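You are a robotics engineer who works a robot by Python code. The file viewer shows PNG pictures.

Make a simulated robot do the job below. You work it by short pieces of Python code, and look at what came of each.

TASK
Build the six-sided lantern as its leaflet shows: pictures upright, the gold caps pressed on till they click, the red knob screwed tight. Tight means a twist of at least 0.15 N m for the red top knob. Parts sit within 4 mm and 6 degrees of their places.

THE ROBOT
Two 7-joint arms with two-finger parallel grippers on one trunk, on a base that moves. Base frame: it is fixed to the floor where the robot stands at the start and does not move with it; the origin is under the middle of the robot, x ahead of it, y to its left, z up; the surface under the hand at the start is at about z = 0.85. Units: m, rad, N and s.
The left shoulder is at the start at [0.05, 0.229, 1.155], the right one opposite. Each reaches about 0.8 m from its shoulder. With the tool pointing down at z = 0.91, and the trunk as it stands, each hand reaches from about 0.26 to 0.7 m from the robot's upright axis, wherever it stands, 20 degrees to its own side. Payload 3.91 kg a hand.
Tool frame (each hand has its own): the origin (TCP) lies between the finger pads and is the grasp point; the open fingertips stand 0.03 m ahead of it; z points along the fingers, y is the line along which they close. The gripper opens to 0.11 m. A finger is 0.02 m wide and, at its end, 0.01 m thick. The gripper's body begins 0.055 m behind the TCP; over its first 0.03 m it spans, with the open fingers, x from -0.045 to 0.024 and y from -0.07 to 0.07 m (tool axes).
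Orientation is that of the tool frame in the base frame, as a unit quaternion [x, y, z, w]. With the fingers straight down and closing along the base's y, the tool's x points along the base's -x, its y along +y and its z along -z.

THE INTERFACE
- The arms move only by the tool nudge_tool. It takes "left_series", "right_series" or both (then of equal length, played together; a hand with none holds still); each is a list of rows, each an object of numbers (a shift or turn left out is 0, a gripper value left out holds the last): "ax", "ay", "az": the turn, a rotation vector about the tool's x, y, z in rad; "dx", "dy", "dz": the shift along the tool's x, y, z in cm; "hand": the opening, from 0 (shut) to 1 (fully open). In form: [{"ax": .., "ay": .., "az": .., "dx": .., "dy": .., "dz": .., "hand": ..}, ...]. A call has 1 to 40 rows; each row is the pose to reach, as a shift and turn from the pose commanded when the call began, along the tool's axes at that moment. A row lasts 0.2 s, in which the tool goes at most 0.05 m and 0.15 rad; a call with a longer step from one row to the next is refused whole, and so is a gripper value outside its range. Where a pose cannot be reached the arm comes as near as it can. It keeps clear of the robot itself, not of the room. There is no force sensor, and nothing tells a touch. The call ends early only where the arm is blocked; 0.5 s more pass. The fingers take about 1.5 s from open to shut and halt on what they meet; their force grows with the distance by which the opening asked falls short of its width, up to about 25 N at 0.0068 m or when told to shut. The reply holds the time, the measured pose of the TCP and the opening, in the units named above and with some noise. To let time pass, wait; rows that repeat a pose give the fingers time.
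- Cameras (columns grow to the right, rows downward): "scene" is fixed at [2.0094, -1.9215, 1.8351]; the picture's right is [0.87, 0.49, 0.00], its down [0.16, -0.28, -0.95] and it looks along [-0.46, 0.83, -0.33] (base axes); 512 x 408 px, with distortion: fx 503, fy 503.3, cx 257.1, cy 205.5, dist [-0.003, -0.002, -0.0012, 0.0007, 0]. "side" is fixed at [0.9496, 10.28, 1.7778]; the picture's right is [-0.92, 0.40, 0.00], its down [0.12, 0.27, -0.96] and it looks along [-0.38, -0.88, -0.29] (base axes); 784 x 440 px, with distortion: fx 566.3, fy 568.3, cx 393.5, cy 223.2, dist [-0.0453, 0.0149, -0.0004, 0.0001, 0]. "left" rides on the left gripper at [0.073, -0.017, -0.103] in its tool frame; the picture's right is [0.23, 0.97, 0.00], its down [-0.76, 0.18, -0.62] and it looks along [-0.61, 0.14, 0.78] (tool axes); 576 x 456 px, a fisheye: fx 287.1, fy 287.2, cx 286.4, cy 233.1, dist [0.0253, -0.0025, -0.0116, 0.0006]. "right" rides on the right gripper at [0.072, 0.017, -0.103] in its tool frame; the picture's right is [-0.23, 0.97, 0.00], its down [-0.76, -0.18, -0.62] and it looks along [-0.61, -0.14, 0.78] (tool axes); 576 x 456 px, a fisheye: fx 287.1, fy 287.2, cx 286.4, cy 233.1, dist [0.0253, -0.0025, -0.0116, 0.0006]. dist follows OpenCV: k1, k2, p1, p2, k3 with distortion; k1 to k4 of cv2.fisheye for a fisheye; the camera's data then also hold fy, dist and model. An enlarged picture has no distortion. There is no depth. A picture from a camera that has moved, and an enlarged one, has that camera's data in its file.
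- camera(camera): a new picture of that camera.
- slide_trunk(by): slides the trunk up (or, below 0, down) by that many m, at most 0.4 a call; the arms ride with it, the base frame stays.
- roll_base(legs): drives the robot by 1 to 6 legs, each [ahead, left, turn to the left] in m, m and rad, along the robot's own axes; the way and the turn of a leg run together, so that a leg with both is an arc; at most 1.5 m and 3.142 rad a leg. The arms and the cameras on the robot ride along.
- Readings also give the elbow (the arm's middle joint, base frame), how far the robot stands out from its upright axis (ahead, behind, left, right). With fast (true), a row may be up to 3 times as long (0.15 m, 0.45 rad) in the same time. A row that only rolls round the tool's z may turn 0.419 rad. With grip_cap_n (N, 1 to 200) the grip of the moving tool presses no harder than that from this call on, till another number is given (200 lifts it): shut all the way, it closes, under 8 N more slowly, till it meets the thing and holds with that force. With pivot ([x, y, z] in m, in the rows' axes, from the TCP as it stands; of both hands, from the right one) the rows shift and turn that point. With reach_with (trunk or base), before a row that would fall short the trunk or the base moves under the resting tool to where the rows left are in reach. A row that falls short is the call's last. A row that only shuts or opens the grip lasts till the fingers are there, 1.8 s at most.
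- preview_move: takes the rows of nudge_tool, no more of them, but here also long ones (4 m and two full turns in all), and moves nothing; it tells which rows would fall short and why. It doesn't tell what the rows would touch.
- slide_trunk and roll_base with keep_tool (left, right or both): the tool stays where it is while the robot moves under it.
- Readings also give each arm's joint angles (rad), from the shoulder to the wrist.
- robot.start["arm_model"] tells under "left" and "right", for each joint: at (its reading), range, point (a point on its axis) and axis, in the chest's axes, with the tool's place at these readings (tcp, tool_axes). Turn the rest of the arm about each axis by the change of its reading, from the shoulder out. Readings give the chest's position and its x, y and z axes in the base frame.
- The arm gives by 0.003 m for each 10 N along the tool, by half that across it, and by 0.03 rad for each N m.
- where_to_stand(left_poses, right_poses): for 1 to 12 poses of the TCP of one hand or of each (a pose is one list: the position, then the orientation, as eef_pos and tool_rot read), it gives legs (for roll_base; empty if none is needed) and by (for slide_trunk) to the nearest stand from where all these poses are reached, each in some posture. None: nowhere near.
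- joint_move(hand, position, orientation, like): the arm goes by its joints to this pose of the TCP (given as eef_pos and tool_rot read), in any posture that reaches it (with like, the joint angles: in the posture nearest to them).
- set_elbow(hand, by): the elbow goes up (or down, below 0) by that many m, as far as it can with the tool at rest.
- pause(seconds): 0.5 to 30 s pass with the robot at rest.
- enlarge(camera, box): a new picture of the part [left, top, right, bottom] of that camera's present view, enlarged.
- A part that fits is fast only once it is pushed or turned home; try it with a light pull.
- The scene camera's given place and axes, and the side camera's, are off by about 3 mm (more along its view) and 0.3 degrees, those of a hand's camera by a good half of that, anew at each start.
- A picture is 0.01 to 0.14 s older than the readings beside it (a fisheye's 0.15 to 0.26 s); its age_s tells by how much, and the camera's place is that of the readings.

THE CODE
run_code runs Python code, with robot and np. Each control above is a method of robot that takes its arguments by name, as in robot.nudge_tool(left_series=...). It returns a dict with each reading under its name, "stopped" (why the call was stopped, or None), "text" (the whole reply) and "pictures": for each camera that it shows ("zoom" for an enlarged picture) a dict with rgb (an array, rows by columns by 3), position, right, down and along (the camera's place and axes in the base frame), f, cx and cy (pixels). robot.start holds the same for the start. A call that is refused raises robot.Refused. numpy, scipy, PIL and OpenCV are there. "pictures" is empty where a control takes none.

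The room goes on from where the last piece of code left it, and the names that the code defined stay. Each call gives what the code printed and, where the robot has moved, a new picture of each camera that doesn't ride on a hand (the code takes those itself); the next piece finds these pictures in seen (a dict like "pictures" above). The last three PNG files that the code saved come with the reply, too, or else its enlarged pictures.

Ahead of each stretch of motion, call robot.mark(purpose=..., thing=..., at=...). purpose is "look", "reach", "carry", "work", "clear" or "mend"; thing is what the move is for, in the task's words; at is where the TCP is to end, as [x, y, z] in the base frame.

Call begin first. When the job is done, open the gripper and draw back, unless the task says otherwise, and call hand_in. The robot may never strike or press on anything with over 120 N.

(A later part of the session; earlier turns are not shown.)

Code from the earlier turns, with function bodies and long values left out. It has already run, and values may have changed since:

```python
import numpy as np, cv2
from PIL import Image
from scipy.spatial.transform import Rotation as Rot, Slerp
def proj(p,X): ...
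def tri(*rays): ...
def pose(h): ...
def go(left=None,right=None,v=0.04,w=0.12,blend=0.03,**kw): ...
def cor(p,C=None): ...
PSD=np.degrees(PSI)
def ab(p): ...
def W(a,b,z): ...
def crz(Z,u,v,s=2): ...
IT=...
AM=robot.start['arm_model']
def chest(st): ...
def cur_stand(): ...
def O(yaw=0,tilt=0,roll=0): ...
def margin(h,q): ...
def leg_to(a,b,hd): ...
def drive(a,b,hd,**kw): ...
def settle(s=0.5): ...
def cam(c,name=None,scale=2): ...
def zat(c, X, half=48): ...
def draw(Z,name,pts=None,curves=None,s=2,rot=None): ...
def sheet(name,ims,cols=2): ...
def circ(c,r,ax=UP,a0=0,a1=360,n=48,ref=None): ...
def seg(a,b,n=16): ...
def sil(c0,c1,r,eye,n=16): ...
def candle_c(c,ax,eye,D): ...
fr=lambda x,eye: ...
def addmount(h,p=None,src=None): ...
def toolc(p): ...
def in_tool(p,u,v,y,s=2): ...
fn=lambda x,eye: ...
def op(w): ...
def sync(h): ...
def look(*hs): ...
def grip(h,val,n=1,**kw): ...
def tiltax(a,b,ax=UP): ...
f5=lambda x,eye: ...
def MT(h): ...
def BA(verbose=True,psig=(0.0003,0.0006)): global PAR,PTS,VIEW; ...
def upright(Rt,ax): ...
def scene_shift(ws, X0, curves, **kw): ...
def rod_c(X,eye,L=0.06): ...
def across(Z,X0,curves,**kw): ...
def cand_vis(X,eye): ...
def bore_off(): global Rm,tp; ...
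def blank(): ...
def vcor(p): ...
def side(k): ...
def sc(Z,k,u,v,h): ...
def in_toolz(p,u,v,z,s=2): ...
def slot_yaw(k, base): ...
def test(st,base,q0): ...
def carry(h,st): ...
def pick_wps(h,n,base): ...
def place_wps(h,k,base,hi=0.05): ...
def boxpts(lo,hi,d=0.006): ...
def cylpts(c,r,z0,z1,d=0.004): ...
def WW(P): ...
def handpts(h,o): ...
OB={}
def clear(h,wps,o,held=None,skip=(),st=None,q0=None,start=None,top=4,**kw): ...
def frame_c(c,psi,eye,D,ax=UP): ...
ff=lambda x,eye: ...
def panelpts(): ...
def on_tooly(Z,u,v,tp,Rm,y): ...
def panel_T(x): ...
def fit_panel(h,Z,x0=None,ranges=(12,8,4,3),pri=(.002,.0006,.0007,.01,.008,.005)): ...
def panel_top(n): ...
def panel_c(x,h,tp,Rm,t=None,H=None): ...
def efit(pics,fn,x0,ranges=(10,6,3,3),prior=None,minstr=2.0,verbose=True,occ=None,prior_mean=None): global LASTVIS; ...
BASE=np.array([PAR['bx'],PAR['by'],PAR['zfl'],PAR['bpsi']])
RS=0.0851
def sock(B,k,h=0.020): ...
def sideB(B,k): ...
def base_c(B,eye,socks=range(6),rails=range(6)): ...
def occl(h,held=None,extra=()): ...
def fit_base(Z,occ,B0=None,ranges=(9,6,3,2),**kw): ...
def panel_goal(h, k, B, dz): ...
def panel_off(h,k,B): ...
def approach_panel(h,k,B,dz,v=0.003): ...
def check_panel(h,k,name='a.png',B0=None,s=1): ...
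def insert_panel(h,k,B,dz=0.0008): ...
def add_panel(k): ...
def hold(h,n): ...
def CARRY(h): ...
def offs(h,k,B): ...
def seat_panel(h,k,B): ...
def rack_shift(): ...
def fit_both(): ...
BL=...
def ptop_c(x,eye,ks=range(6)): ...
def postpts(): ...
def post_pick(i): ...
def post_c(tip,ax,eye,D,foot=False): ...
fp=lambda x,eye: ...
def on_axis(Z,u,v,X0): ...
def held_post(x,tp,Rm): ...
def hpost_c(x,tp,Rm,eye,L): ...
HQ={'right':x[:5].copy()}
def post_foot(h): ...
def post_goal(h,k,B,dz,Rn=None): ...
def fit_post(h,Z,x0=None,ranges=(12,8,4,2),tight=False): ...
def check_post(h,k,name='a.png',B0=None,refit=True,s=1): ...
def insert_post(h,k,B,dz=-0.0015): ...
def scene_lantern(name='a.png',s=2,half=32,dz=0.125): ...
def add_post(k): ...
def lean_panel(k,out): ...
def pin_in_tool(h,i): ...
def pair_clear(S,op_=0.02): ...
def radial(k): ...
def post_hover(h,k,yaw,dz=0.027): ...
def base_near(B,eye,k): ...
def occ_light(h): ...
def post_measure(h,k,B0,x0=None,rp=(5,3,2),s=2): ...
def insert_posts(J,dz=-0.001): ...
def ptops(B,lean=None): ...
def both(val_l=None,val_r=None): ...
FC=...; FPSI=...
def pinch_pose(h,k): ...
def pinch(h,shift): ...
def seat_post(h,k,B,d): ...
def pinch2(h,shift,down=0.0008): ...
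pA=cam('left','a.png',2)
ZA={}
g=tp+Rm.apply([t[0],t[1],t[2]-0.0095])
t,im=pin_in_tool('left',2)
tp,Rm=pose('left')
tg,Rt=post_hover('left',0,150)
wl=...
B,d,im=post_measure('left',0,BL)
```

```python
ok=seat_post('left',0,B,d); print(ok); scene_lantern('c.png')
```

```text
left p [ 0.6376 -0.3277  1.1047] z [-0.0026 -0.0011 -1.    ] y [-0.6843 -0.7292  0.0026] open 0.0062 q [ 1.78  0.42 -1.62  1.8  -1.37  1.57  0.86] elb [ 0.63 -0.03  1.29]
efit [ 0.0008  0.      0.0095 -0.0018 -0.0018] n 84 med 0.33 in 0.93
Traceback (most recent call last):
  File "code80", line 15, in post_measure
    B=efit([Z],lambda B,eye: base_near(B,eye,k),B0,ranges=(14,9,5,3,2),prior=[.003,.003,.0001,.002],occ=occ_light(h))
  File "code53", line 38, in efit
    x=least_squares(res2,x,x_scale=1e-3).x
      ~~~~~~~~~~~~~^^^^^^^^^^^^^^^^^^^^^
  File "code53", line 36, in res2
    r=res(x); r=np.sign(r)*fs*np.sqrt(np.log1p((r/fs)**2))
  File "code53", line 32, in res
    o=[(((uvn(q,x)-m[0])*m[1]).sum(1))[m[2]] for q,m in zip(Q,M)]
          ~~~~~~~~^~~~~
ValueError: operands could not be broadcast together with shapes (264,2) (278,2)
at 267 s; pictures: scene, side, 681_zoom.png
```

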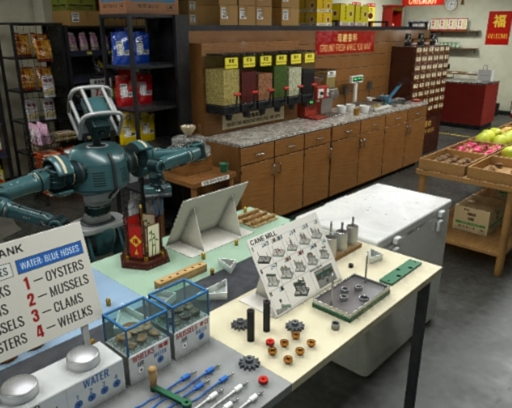

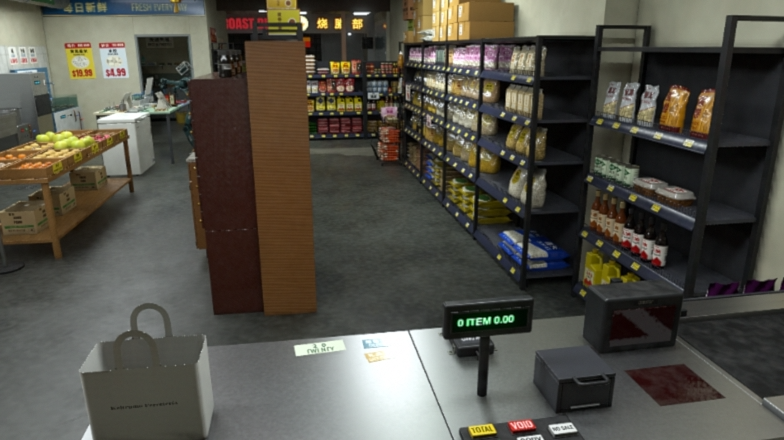

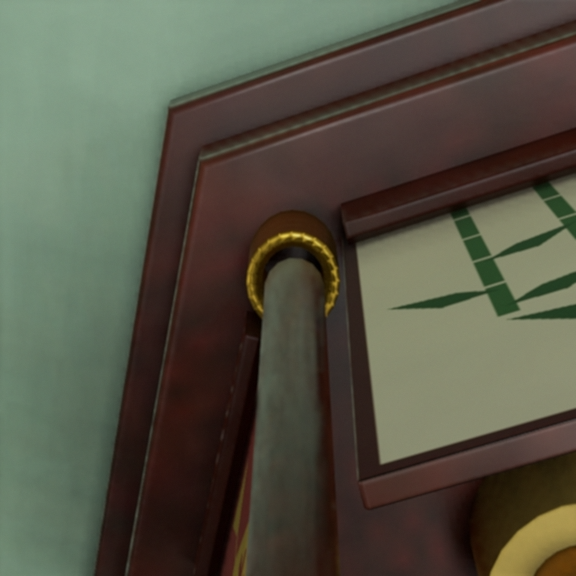

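```python
_bn=base_near
def base_near(B,eye,k):
    # visibility decided on the nominal base: shift the eye along with B
    Rz=Rot.from_rotvec([0,0,B[3]-BASE[3]]); L=_bn(BASE,eye,k)
    return [Rz.apply(C-BASE[:3])+B[:3] for C in L]
B,d,im=post_measure('left',0,B); Image.fromarray(im).save('a.png')
if np.linalg.norm(d[:2])<0.0016:
    ok=seat_post('left',0,B,d); print(ok); scene_lantern('c.png')
```

```text
efit [ 0.0011  0.      0.0095 -0.002  -0.0029] n 84 med 0.31 in 0.94
efit [ 0.556  -0.3536  0.8783 -0.2394] n 112 med 0.80 in 0.58
left base shift [-0.5 -0.7  0.  -2.3] foot off mm [-0.2 -0.2 24.1] tilt [4.4 0.4]
left p [ 0.6378 -0.3276  1.0805] z [ 0.0033  0.003  -1.    ] y [-0.6861 -0.7275 -0.0045] open 0.0062 q [ 1.74  0.42 -1.65  1.82 -1.42  1.53  0.87] elb [ 0.63 -0.03  1.28]
left err mm [-0.2  0.9 -0.2] rot [ 3.9 -0.3 -0.9] z read 1.0785137791331367 1.0805
True
at 269 s; pictures: scene, side, a.png, b.png, c.png
```

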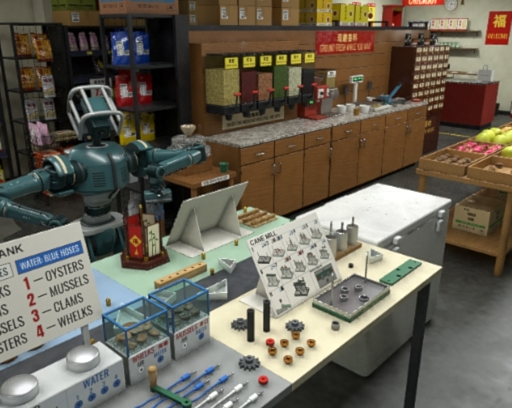

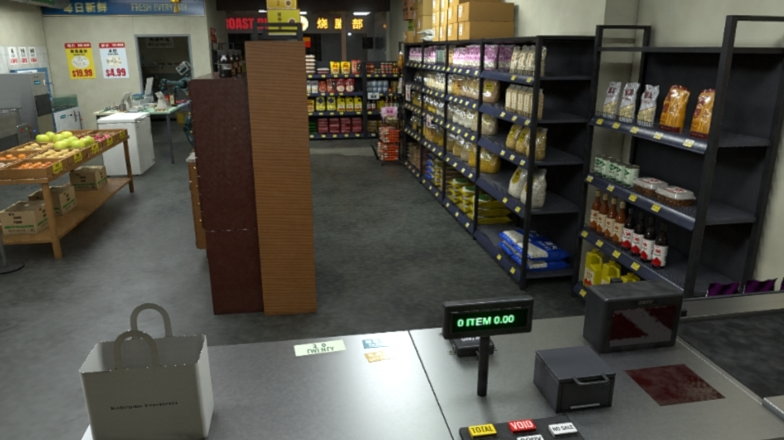

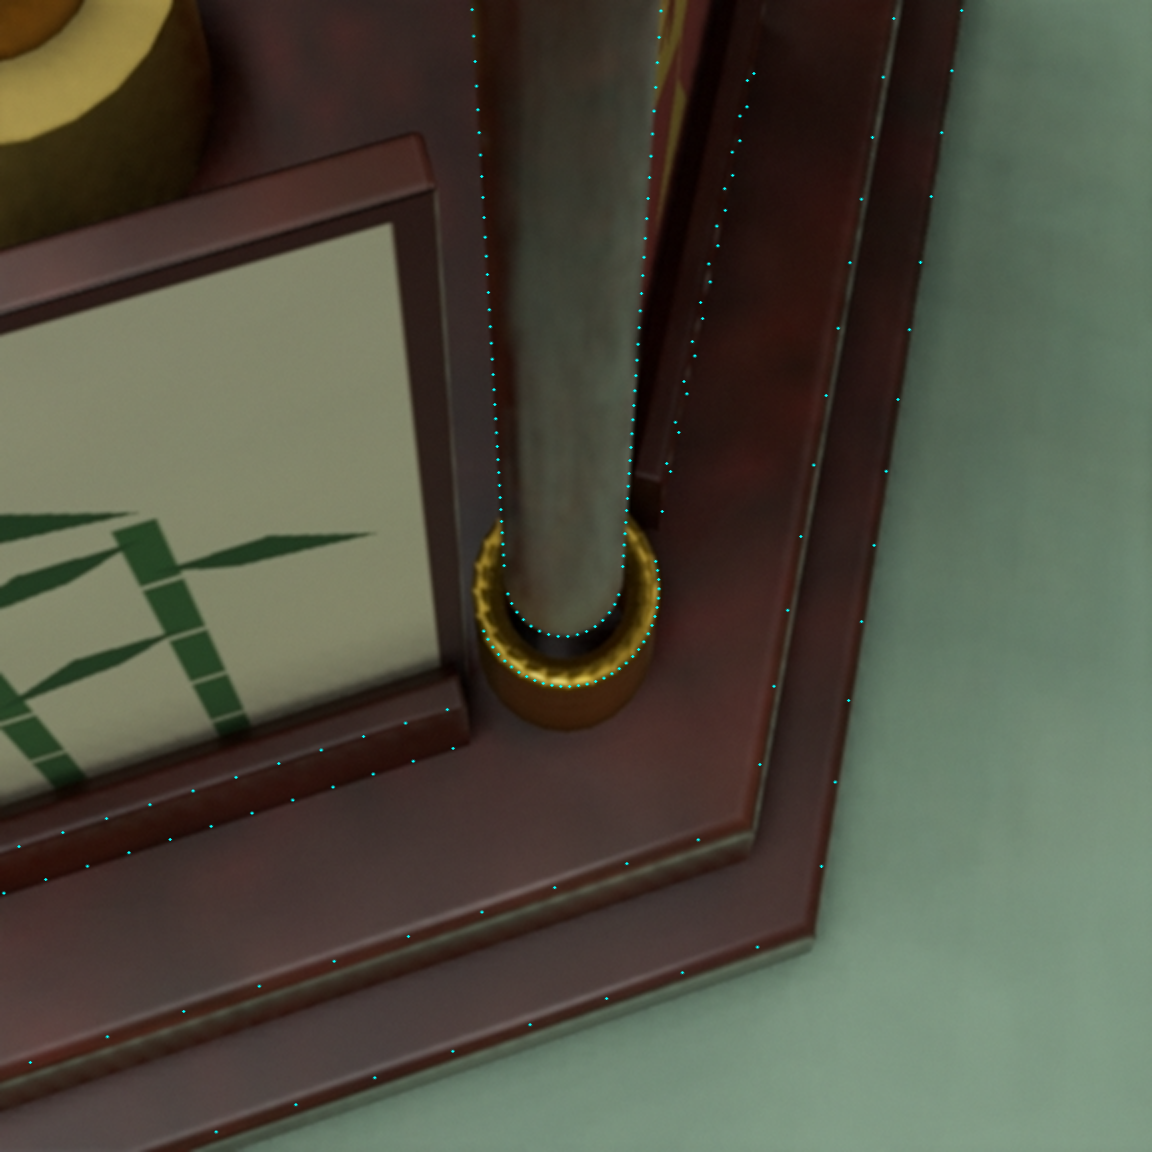

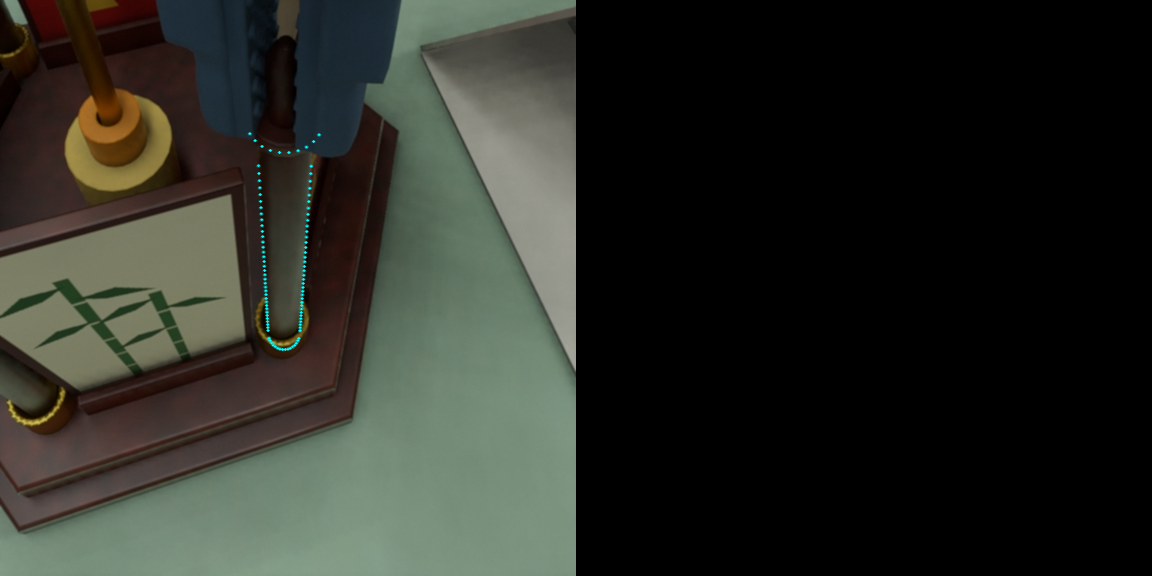

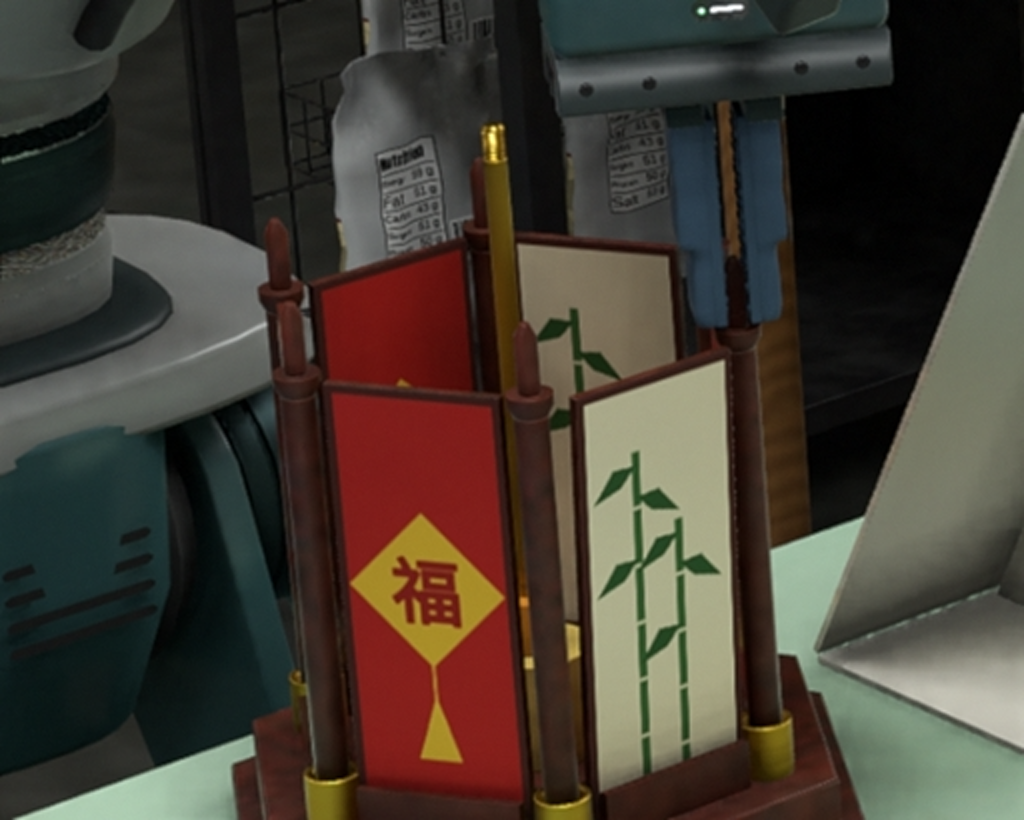

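```python
add_post(0)
tp,Rm=pose('left'); pp,Rp=pinch_pose('left',5)
wl=[(tp+[0,0,0.036],Rm,op(0.022),0.015),(pp+[0,0,0.058],Rp,op(0.032)),(pp+[0,0,0.03],Rp,op(0.032),0.015)]
clear('left',wl+[(pp,Rp)],0.022,top=8,blend=0.008)
robot.mark(purpose='clear',thing='post',at=list(map(float,tp+[0,0,0.036])))
grip('left',op(0.022)); sync('left')
robot.mark(purpose='reach',thing='bamboo panel',at=list(map(float,pp)))
tp,Rm=pose('left'); wl[0]=(tp+[0,0,0.036],Rm,op(0.022),0.015)
go(left=wl,blend=0.008); look()
tp,Rm=pose('left')
Z=zat('left',pp-[0,0,0.03],110)
B=fit_base(Z,occ_light('left'),BL); cc,al,nv=sideB(B,5); print('tcp out',(tp-cc)@nv,'along',(tp-cc)@al)
draw(Z,'a.png',pts={k:v for k,v in ptops(B).items() if k[0] in '045'},s=2)
```

```text
rows 16 ik err 0.0002 margin 0.39 q [ 1.65  0.29 -1.62  1.73 -1.5   1.53 -0.13] hand-L_post0 5mm@0 hand-L_p5 5mm@15 hand-rod 10mm@15 hand-L_p0 12mm@0 hand-L_post5 27mm@15 hand-L_p4 36mm@15 hand-leaflet 52mm@0
opening 0.0215 None
left p [ 0.6276 -0.3684  1.085 ] z [ 0.0028 -0.0003 -1.    ] y [-0.9711  0.2387 -0.0028] open 0.0314 q [ 1.69  0.29 -1.58  1.72 -1.46  1.58 -0.14] elb [ 0.64 -0.07  1.27]
efit [ 0.5551 -0.3521  0.8782 -0.2373] n 119 med 0.45 in 0.64
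tcp out -0.0006045710170607967 along -2.280905640379281e-05
at 274 s; pictures: scene, side, a.png
```

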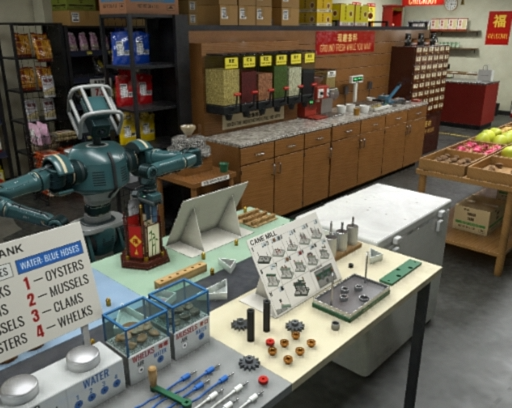

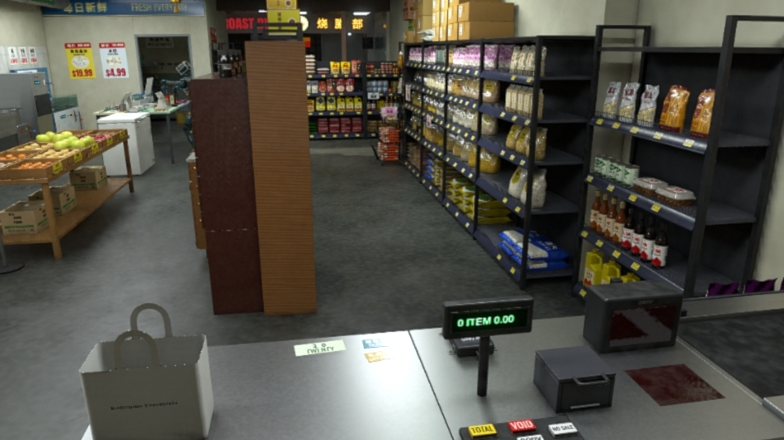

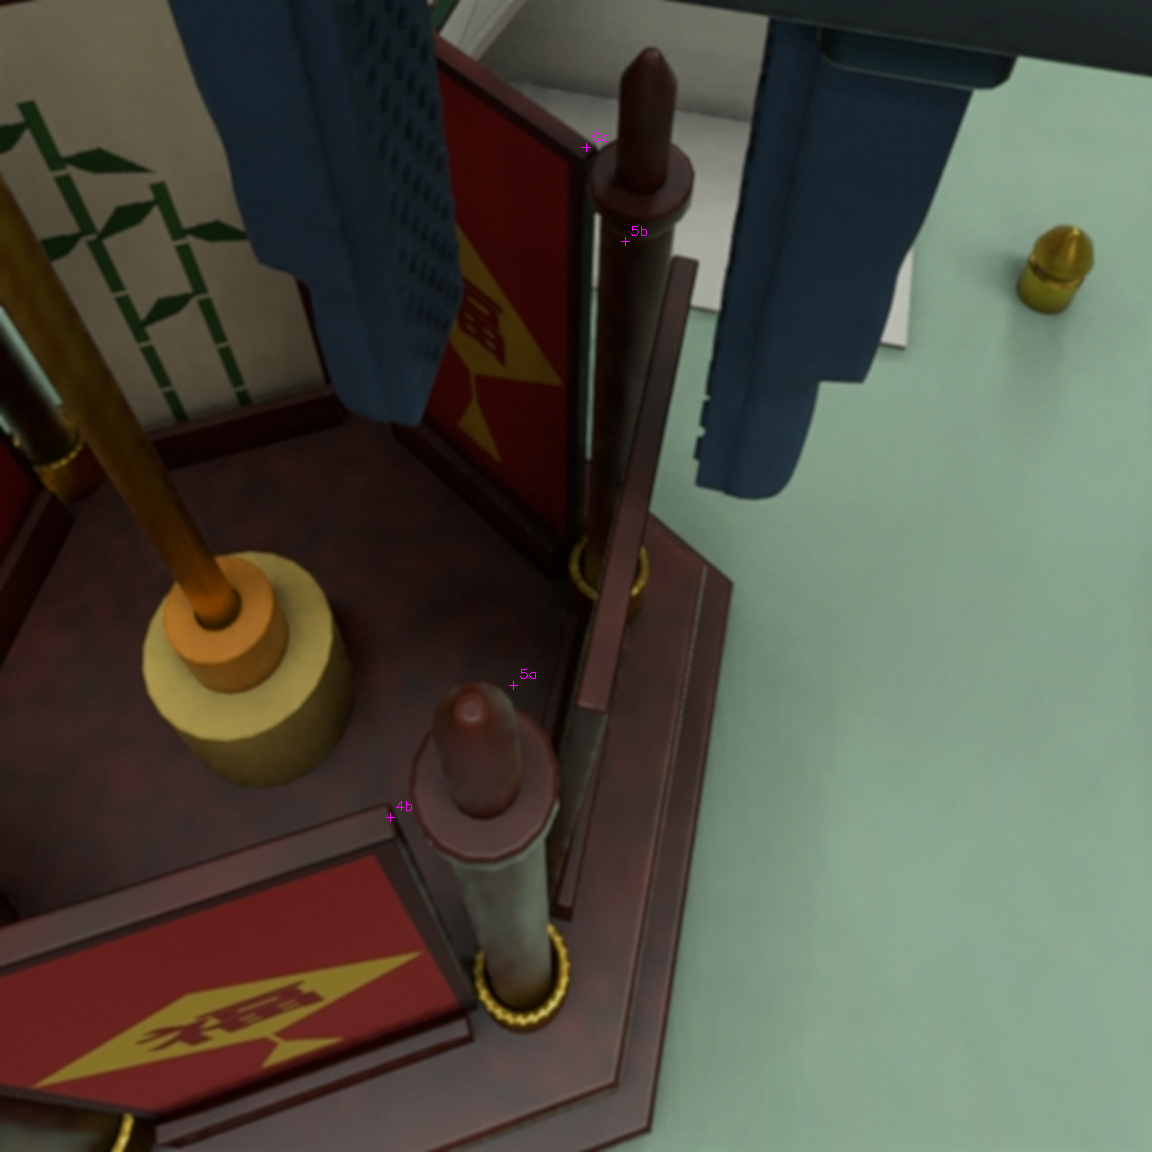

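```python
ZC1=zat('left',W(0.811,-0.027,0.865),24)
robot.mark(purpose='reach',thing='bamboo panel',at=list(map(float,pp)))
go(left=[(np.r_[tp[:2]+0.0003*nv[:2],1.056],Rp)],v=0.015); look()
tp,Rm=pose('left'); Z=zat('left',pp-[0,0,0.03],110); B=fit_base(Z,occ_light('left'),B); cc,al,nv=sideB(B,5); e=(tp-cc)@nv; print('tcp out',e)
robot.mark(purpose='work',thing='bamboo panel',at=list(map(float,pp)))
pinch2('left',-np.clip(e+0.0003,-.0015,.0015)*nv)
Z=zat('left',pp-[0,0,0.03],110); draw(Z,'a.png',pts={k:v for k,v in ptops(B).items() if k[0] in '045'},s=2)
lean_panel(5,0)
```

```text
left p [ 0.6293 -0.369   1.0549] z [-0.0019 -0.004  -1.    ] y [-0.9711  0.2387  0.0009] open 0.0314 q [ 1.64  0.29 -1.62  1.73 -1.51  1.53 -0.14] elb [ 0.64 -0.07  1.26]
efit [ 0.5554 -0.3532  0.8782 -0.2377] n 50 med 0.34 in 0.78
tcp out -0.000961913957003915
opening 0.008 None
at 278 s; pictures: scene, side, a.png
```

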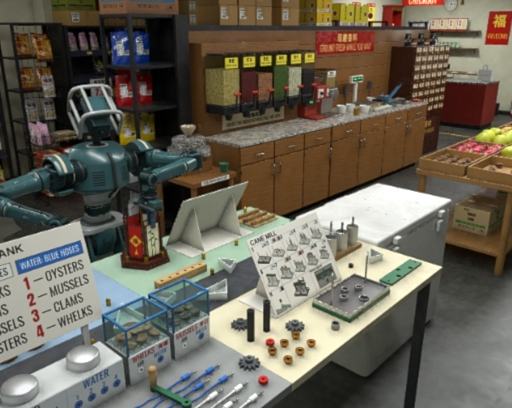

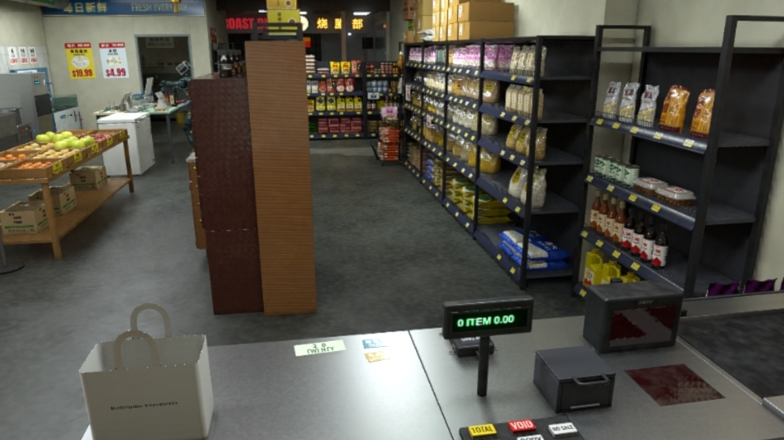

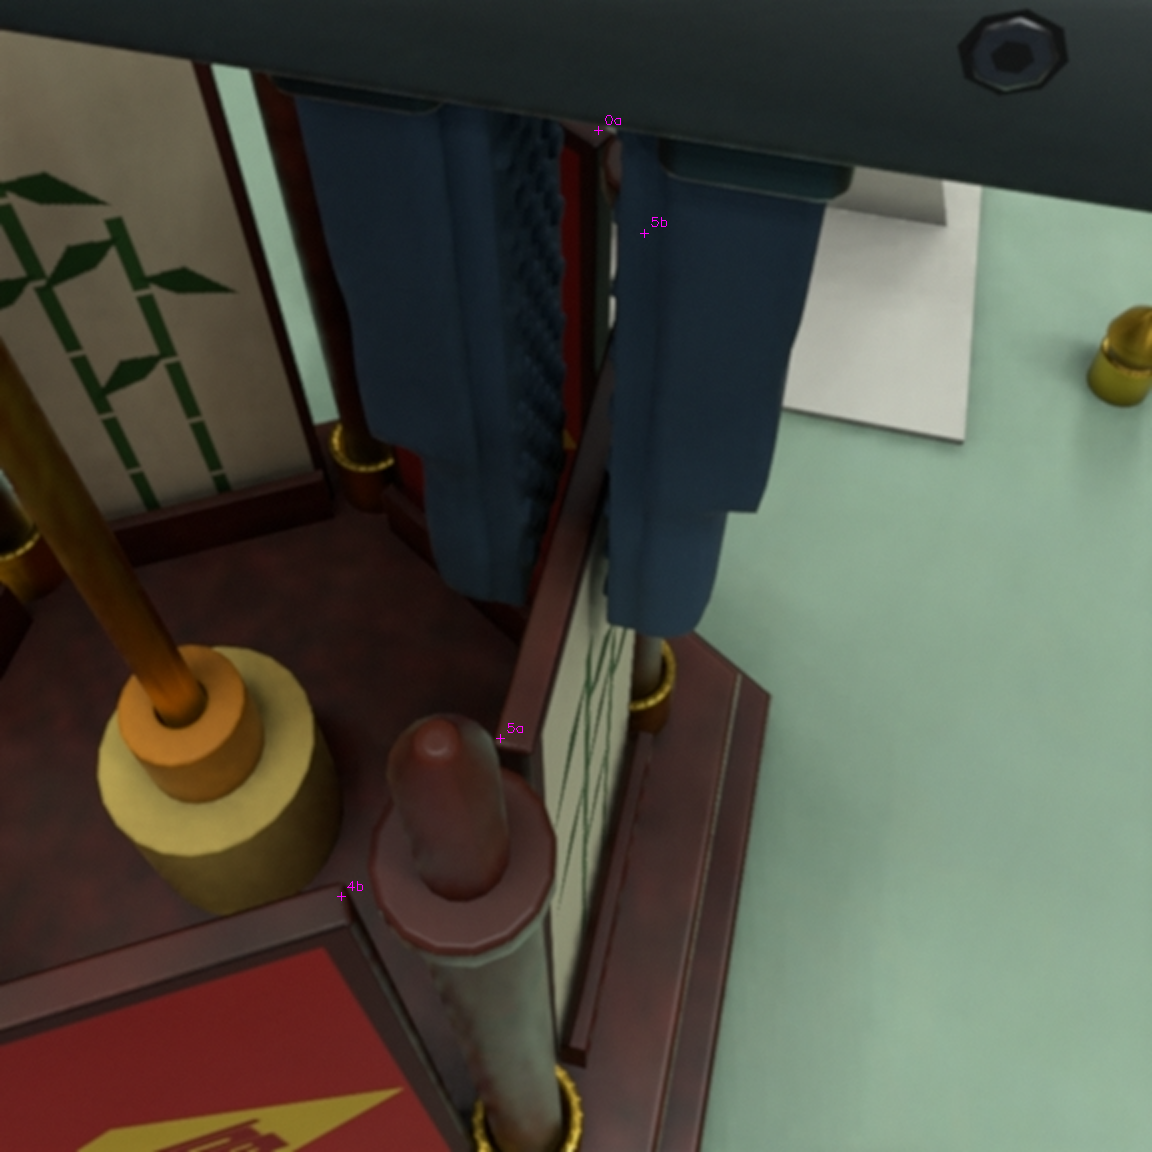

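```python
Zs=[ZC1,ZA['c2']]
cam('scene'); Zs+= [zat('scene',W(0.813,-0.027,0.865),8), zat('scene',W(0.96,-0.106,0.865),8)]
sheet('a.png',[draw(z,None,s=1) for z in Zs])
st=cur_stand(); c,Rc=chest(st)
for h in ('left','right'): print(h,'shoulder',np.round(ab(c+Rc.apply(AM[h]['point'][1])),3), np.round(AM[h]['point'],3), AM[h]['tcp'])
```

```text
left shoulder [0.335 0.015 1.235] [[0.05  0.165 0.   ]
 [0.05  0.229 0.   ]
 [0.128 0.267 0.034]
 [0.316 0.336 0.118]
 [0.359 0.252 0.145]
 [0.412 0.059 0.185]
 [0.412 0.059 0.13 ]] [0.4126, 0.0592, -0.0049]
right shoulder [ 0.333 -0.443  1.235] [[ 0.05  -0.165  0.   ]
 [ 0.05  -0.229  0.   ]
 [ 0.058 -0.301  0.058]
 [ 0.094 -0.464  0.198]
 [ 0.186 -0.439  0.221]
 [ 0.37  -0.353  0.242]
 [ 0.37  -0.353  0.187]] [0.3702, -0.3533, 0.0517]
at 278 s; pictures: a.png
```

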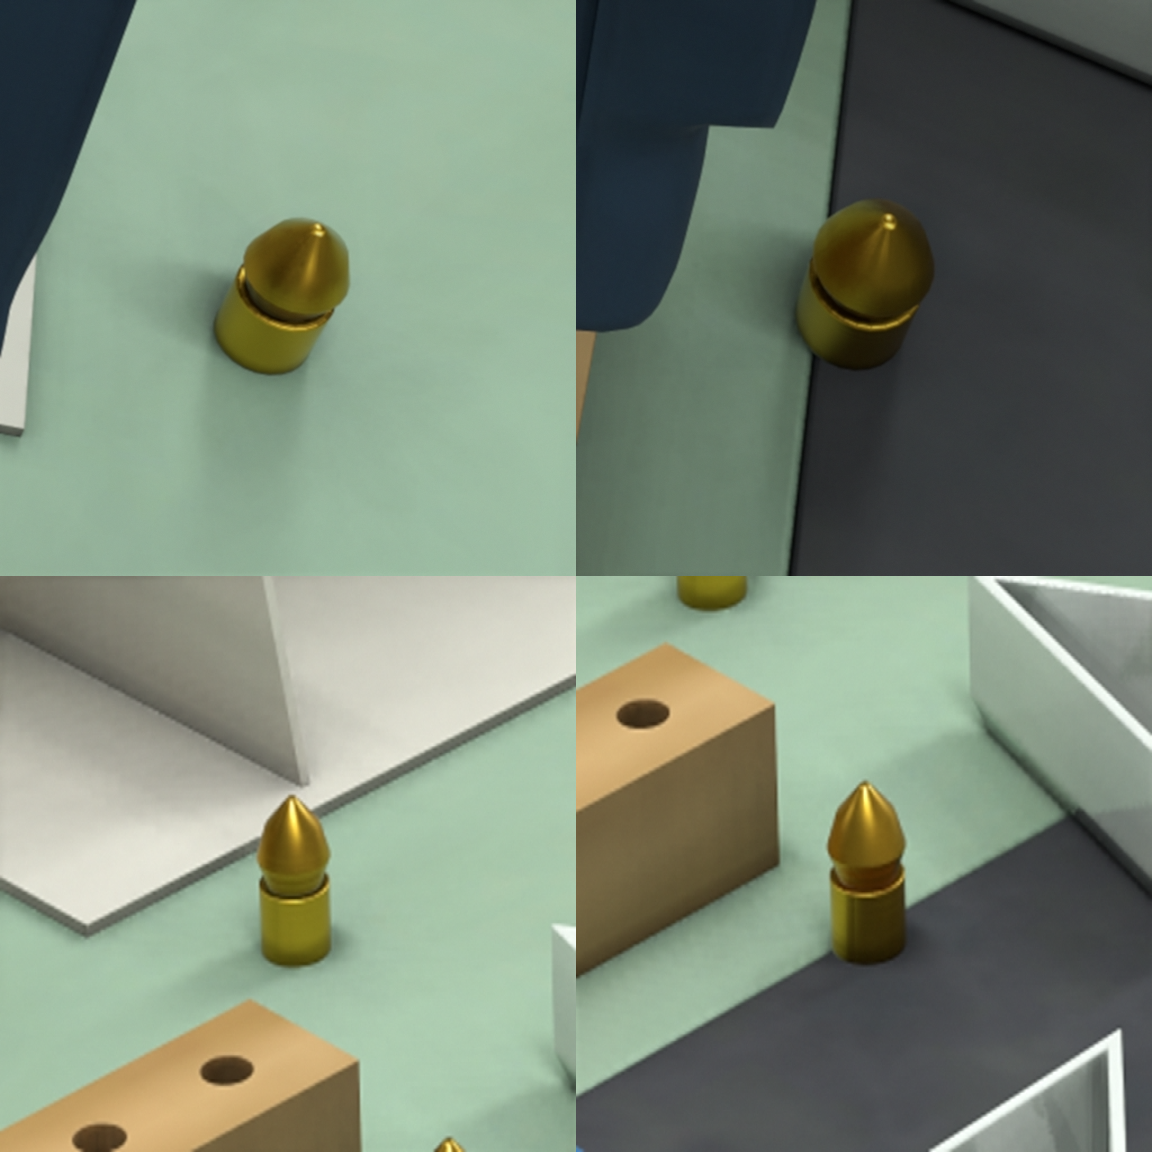

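```python
print([z['rgb'].shape for z in Zs])
draw(Zs[3],'a.png',s=2)
```

```text
[(576, 576, 3), (576, 576, 3), (410, 512, 3), (410, 512, 3)]
at 278 s; pictures: a.png
```

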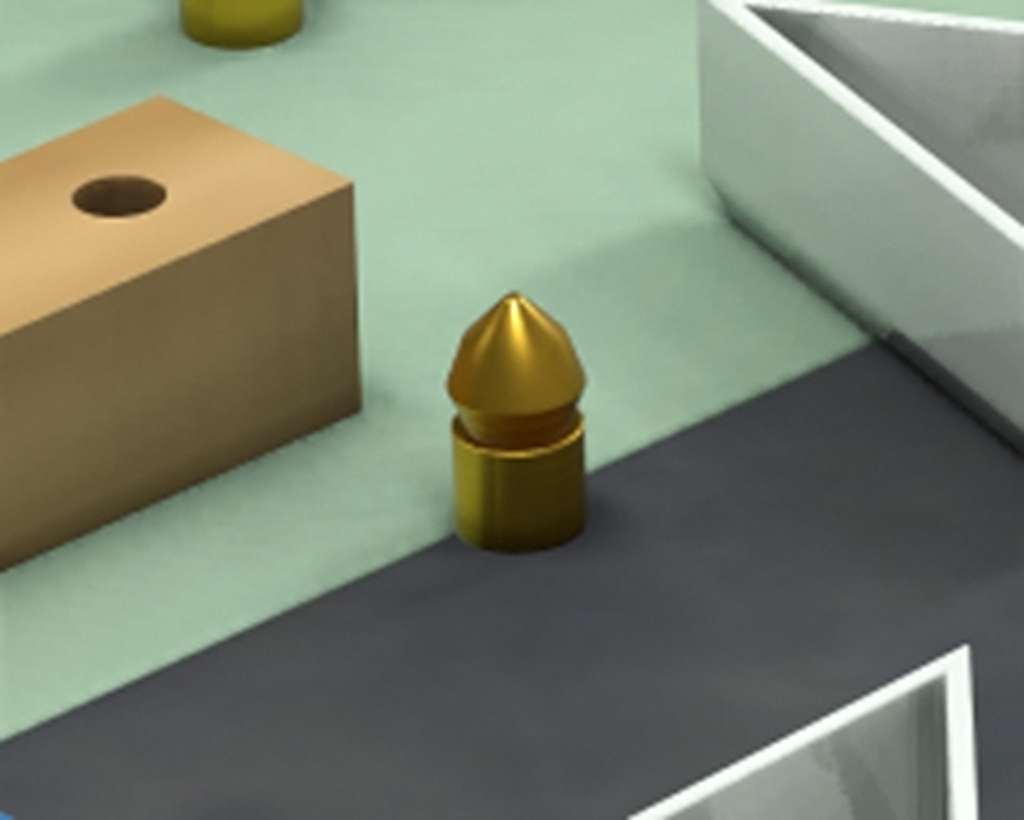

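```python
Zc=Zs[3]
X,e=tri(crz(Zc,515,294),crz(ZA['c2'],(889-576)*2,220*2)); print('tip',X,ab(X),e)
b0=on_axis(Zc,520,520,X); print('bottom',b0)
for nm,(u1,v1,u2,v2) in dict(cyl=(454,480,585,480),bulb=(447,384,586,382),cyltop=(453,426,584,424),bot=(455,520,586,518)).items():
    o,d1=crz(Zc,u1,v1); o,d2=crz(Zc,u2,v2); D=np.linalg.norm(X-o); print(nm,'dia',np.linalg.norm(d1-d2)*D,'z',on_axis(Zc,(u1+u2)/2,(v1+v2)/2,X)[2])
X1,e=tri(crz(Zs[2],292*1024/576,(797-576)*820/576),crz(ZC1,317*2,230*2)); print('c1 tip',X1,ab(X1),e)
PTS['c2']=X; PTS['c1']=X1
```

```text
tip [ 0.9075 -0.3266  0.8819] [ 0.9589 -0.1036  0.8819] [0.0005838937226824681, 0.0005838937226824265]
bottom [ 0.9069 -0.327   0.8478]
cyl dia 0.01749067064106428 z 0.8538172530536586
bulb dia 0.0185714723432732 z 0.868326329809624
cyltop dia 0.017497197404205536 z 0.8620473969809246
bot dia 0.01748403873705042 z 0.8479667544333146
c1 tip [ 0.7846 -0.2163  0.8814] [ 0.8135 -0.0254  0.8814] [0.00022217221087157544, 0.00022217221087137781]
at 278 s; pictures: none, as the robot has not moved
```

```python
cam('right'); sync('right'); tpR,RmR=pose('right')
FD=[RS,0.0047,0.0117,0.0158]
Z=zat('right',FC,150)
x=efit([Z],lambda x,eye: frame_c(x[:3],x[3],eye,FD),np.r_[FC,FPSI],ranges=(6,4,2),prior=[.003,.003,.0005,.02],occ=occ_light('right'))
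draw(Z,'a.png',curves=frame_c(x[:3],x[3],cor(Z)['position'],FD)); print(x,FC,FPSI,RmR.inv().apply(x[:3]-tpR))
print({k:(np.round(np.array([ab(p) for p in v[::7]]).min(0),3),np.round(np.array([ab(p) for p in v[::7]]).max(0),3)) for k,v in OB.items() if k in('rack','mill','c4','block','leaflet','frame')})
c4=W(0.5285,0.545,0.883)
tp,Rm=pose('left')
for yw in (180,0):
    wl=[(tp+[0,0,0.04],Rm,op(0.022),0.02),(W(0.68,-0.15,1.17),O(90+(yw-90)*0.15)),(W(0.63,0.12,1.17),O(90+(yw-90)*0.6),op(0.04)),(c4+[0,0,.12],O(yw)),(c4+[0,0,.04],O(yw)),(c4,O(yw),None,0.015)]
    q=clear('left',wl,0.0078,top=8,blend=0.03)
```

```text
efit [ 0.4607 -0.7089  0.8624  0.4516] n 226 med 0.34 in 0.82
[ 0.4607 -0.7089  0.8624  0.4516] [ 0.4591 -0.7096  0.8625] 0.451 [-0.0018  0.0005  0.0747]
{'leaflet': (array([ 0.585, -0.064,  0.852]), array([0.76 , 0.325, 1.114])), 'rack': (array([0.555, 0.4  , 0.85 ]), array([0.735, 0.595, 0.878])), 'block': (array([ 0.878, -0.35 ,  0.85 ]), array([ 0.92 , -0.097,  0.885])), 'mill': (array([ 1.27 , -0.16 ,  0.852]), array([1.33 , 0.24 , 1.112])), 'c4': (array([0.52, 0.54, 0.85]), array([0.537, 0.549, 0.882])), 'frame': (array([ 0.535, -0.659,  0.862]), array([ 0.696, -0.502,  0.862]))}
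rows 30 ik err 0.0002 margin 0.13 q [ 1.39  1.46 -2.25  0.7  -0.86  1.04 -0.94] hand-table 3mm@29 hand-L_p5 8mm@0 hand-c4 10mm@28 hand-rod 12mm@0 hand-rack 16mm@28 hand-L_post0 19mm@3 hand-L_post5 24mm@0 hand-L_p4 35mm@0
rows 30 ik err 0.1576 margin 0.04 q [-0.71  1.83 -0.42  1.39 -1.59  0.38 -2.96] hand-table 3mm@29 hand-L_p5 8mm@0 hand-c4 10mm@28 hand-rod 12mm@0 hand-rack 16mm@28 hand-L_post0 20mm@3 hand-L_post5 24mm@0 hand-L_p4 35mm@0
at 278 s; pictures: a.png
```

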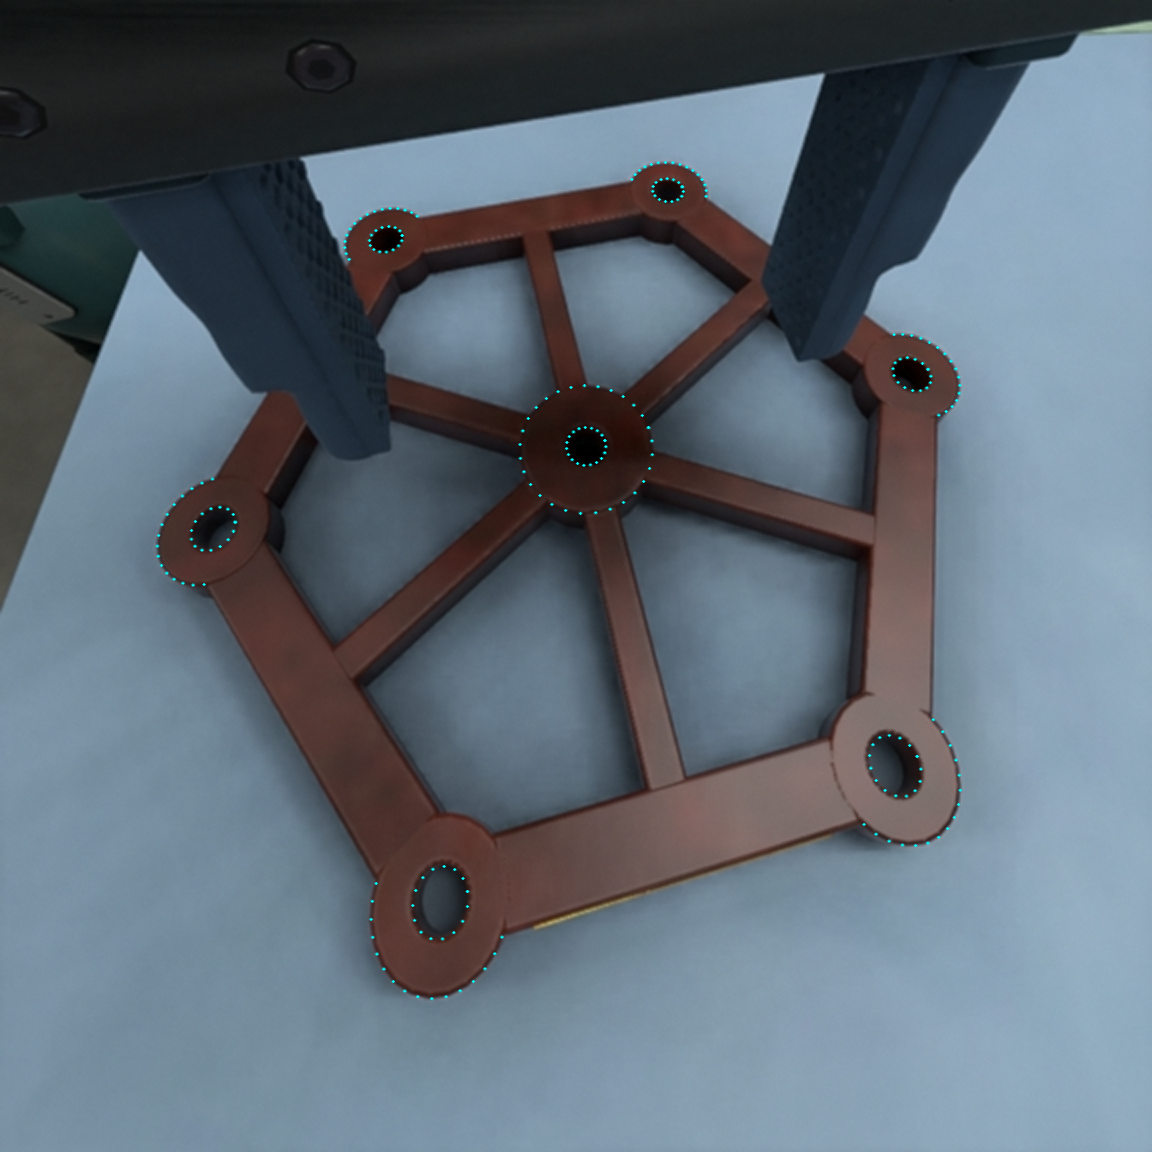

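```python
FCR=x[:3].copy(); FPSI=x[3]
robot.mark(purpose='clear',thing='bamboo panel',at=list(map(float,tp+[0,0,0.04])))
grip('left',op(0.022)); sync('left'); tp,Rm=pose('left'); yw=180
wl=[(tp+[0,0,0.04],Rm,op(0.022),0.02),(W(0.68,-0.15,1.17),O(90+(yw-90)*0.15)),(W(0.63,0.12,1.17),O(90+(yw-90)*0.6),op(0.04)),(c4+[0,0,.13],O(yw)),(c4+[0,0,.055],O(yw),None,0.025)]
gR=np.r_[FCR[:2],0.8825]; yF=np.degrees(FPSI)-PSD+60; print('yaw',yF)
cam('right'); sync('right')
wr=[(gR+[0,0,.02],O(yF),None,0.012),(gR,O(yF),None,0.008)]
robot.mark(purpose='reach',thing='top frame',at=list(map(float,gR)))
go(left=wl,right=wr,blend=0.03); look()
Z=zat('right',FCR,150); x=efit([Z],lambda x,eye: frame_c(x[:3],x[3],eye,FD),np.r_[FCR,FPSI],ranges=(8,4,2),prior=[.003,.003,.0005,.02],occ=occ_light('right'))
tpR,RmR=pose('right'); print('frame in tool',RmR.inv().apply(x[:3]-tpR))
draw(Z,'a.png',curves=frame_c(x[:3],x[3],cor(Z)['position'],FD))
Z4=zat('left',c4-[0,0,.015],90); draw(Z4,'b.png',pts={'c4':c4})
scene_lantern('c.png',half=20,dz=0.17)
```

```text
opening 0.0217 None
yaw 99.49944569567015
left p [0.6456 0.4078 0.9426] z [ 0.0049  0.0075 -1.    ] y [-0.2382 -0.9712 -0.0084] open 0.0397 q [ 1.51  1.6  -1.96  0.83 -1.26  1.24 -0.82] elb [0.42 0.23 1.22]
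right p [ 0.4588 -0.7086  0.8829] z [ 0.0028 -0.0001 -1.    ] y [-0.9976  0.0693 -0.0028] open 0.0751 q [ 1.19  1.4  -1.72  2.06  1.24 -1.14 -1.01] elb [ 0.21 -0.82  1.2 ]
efit [ 0.4594 -0.7085  0.8618  0.4495] n 112 med 0.63 in 0.62
frame in tool [0.0001 0.0004 0.02  ]
at 285 s; pictures: scene, side, a.png, b.png, c.png
```

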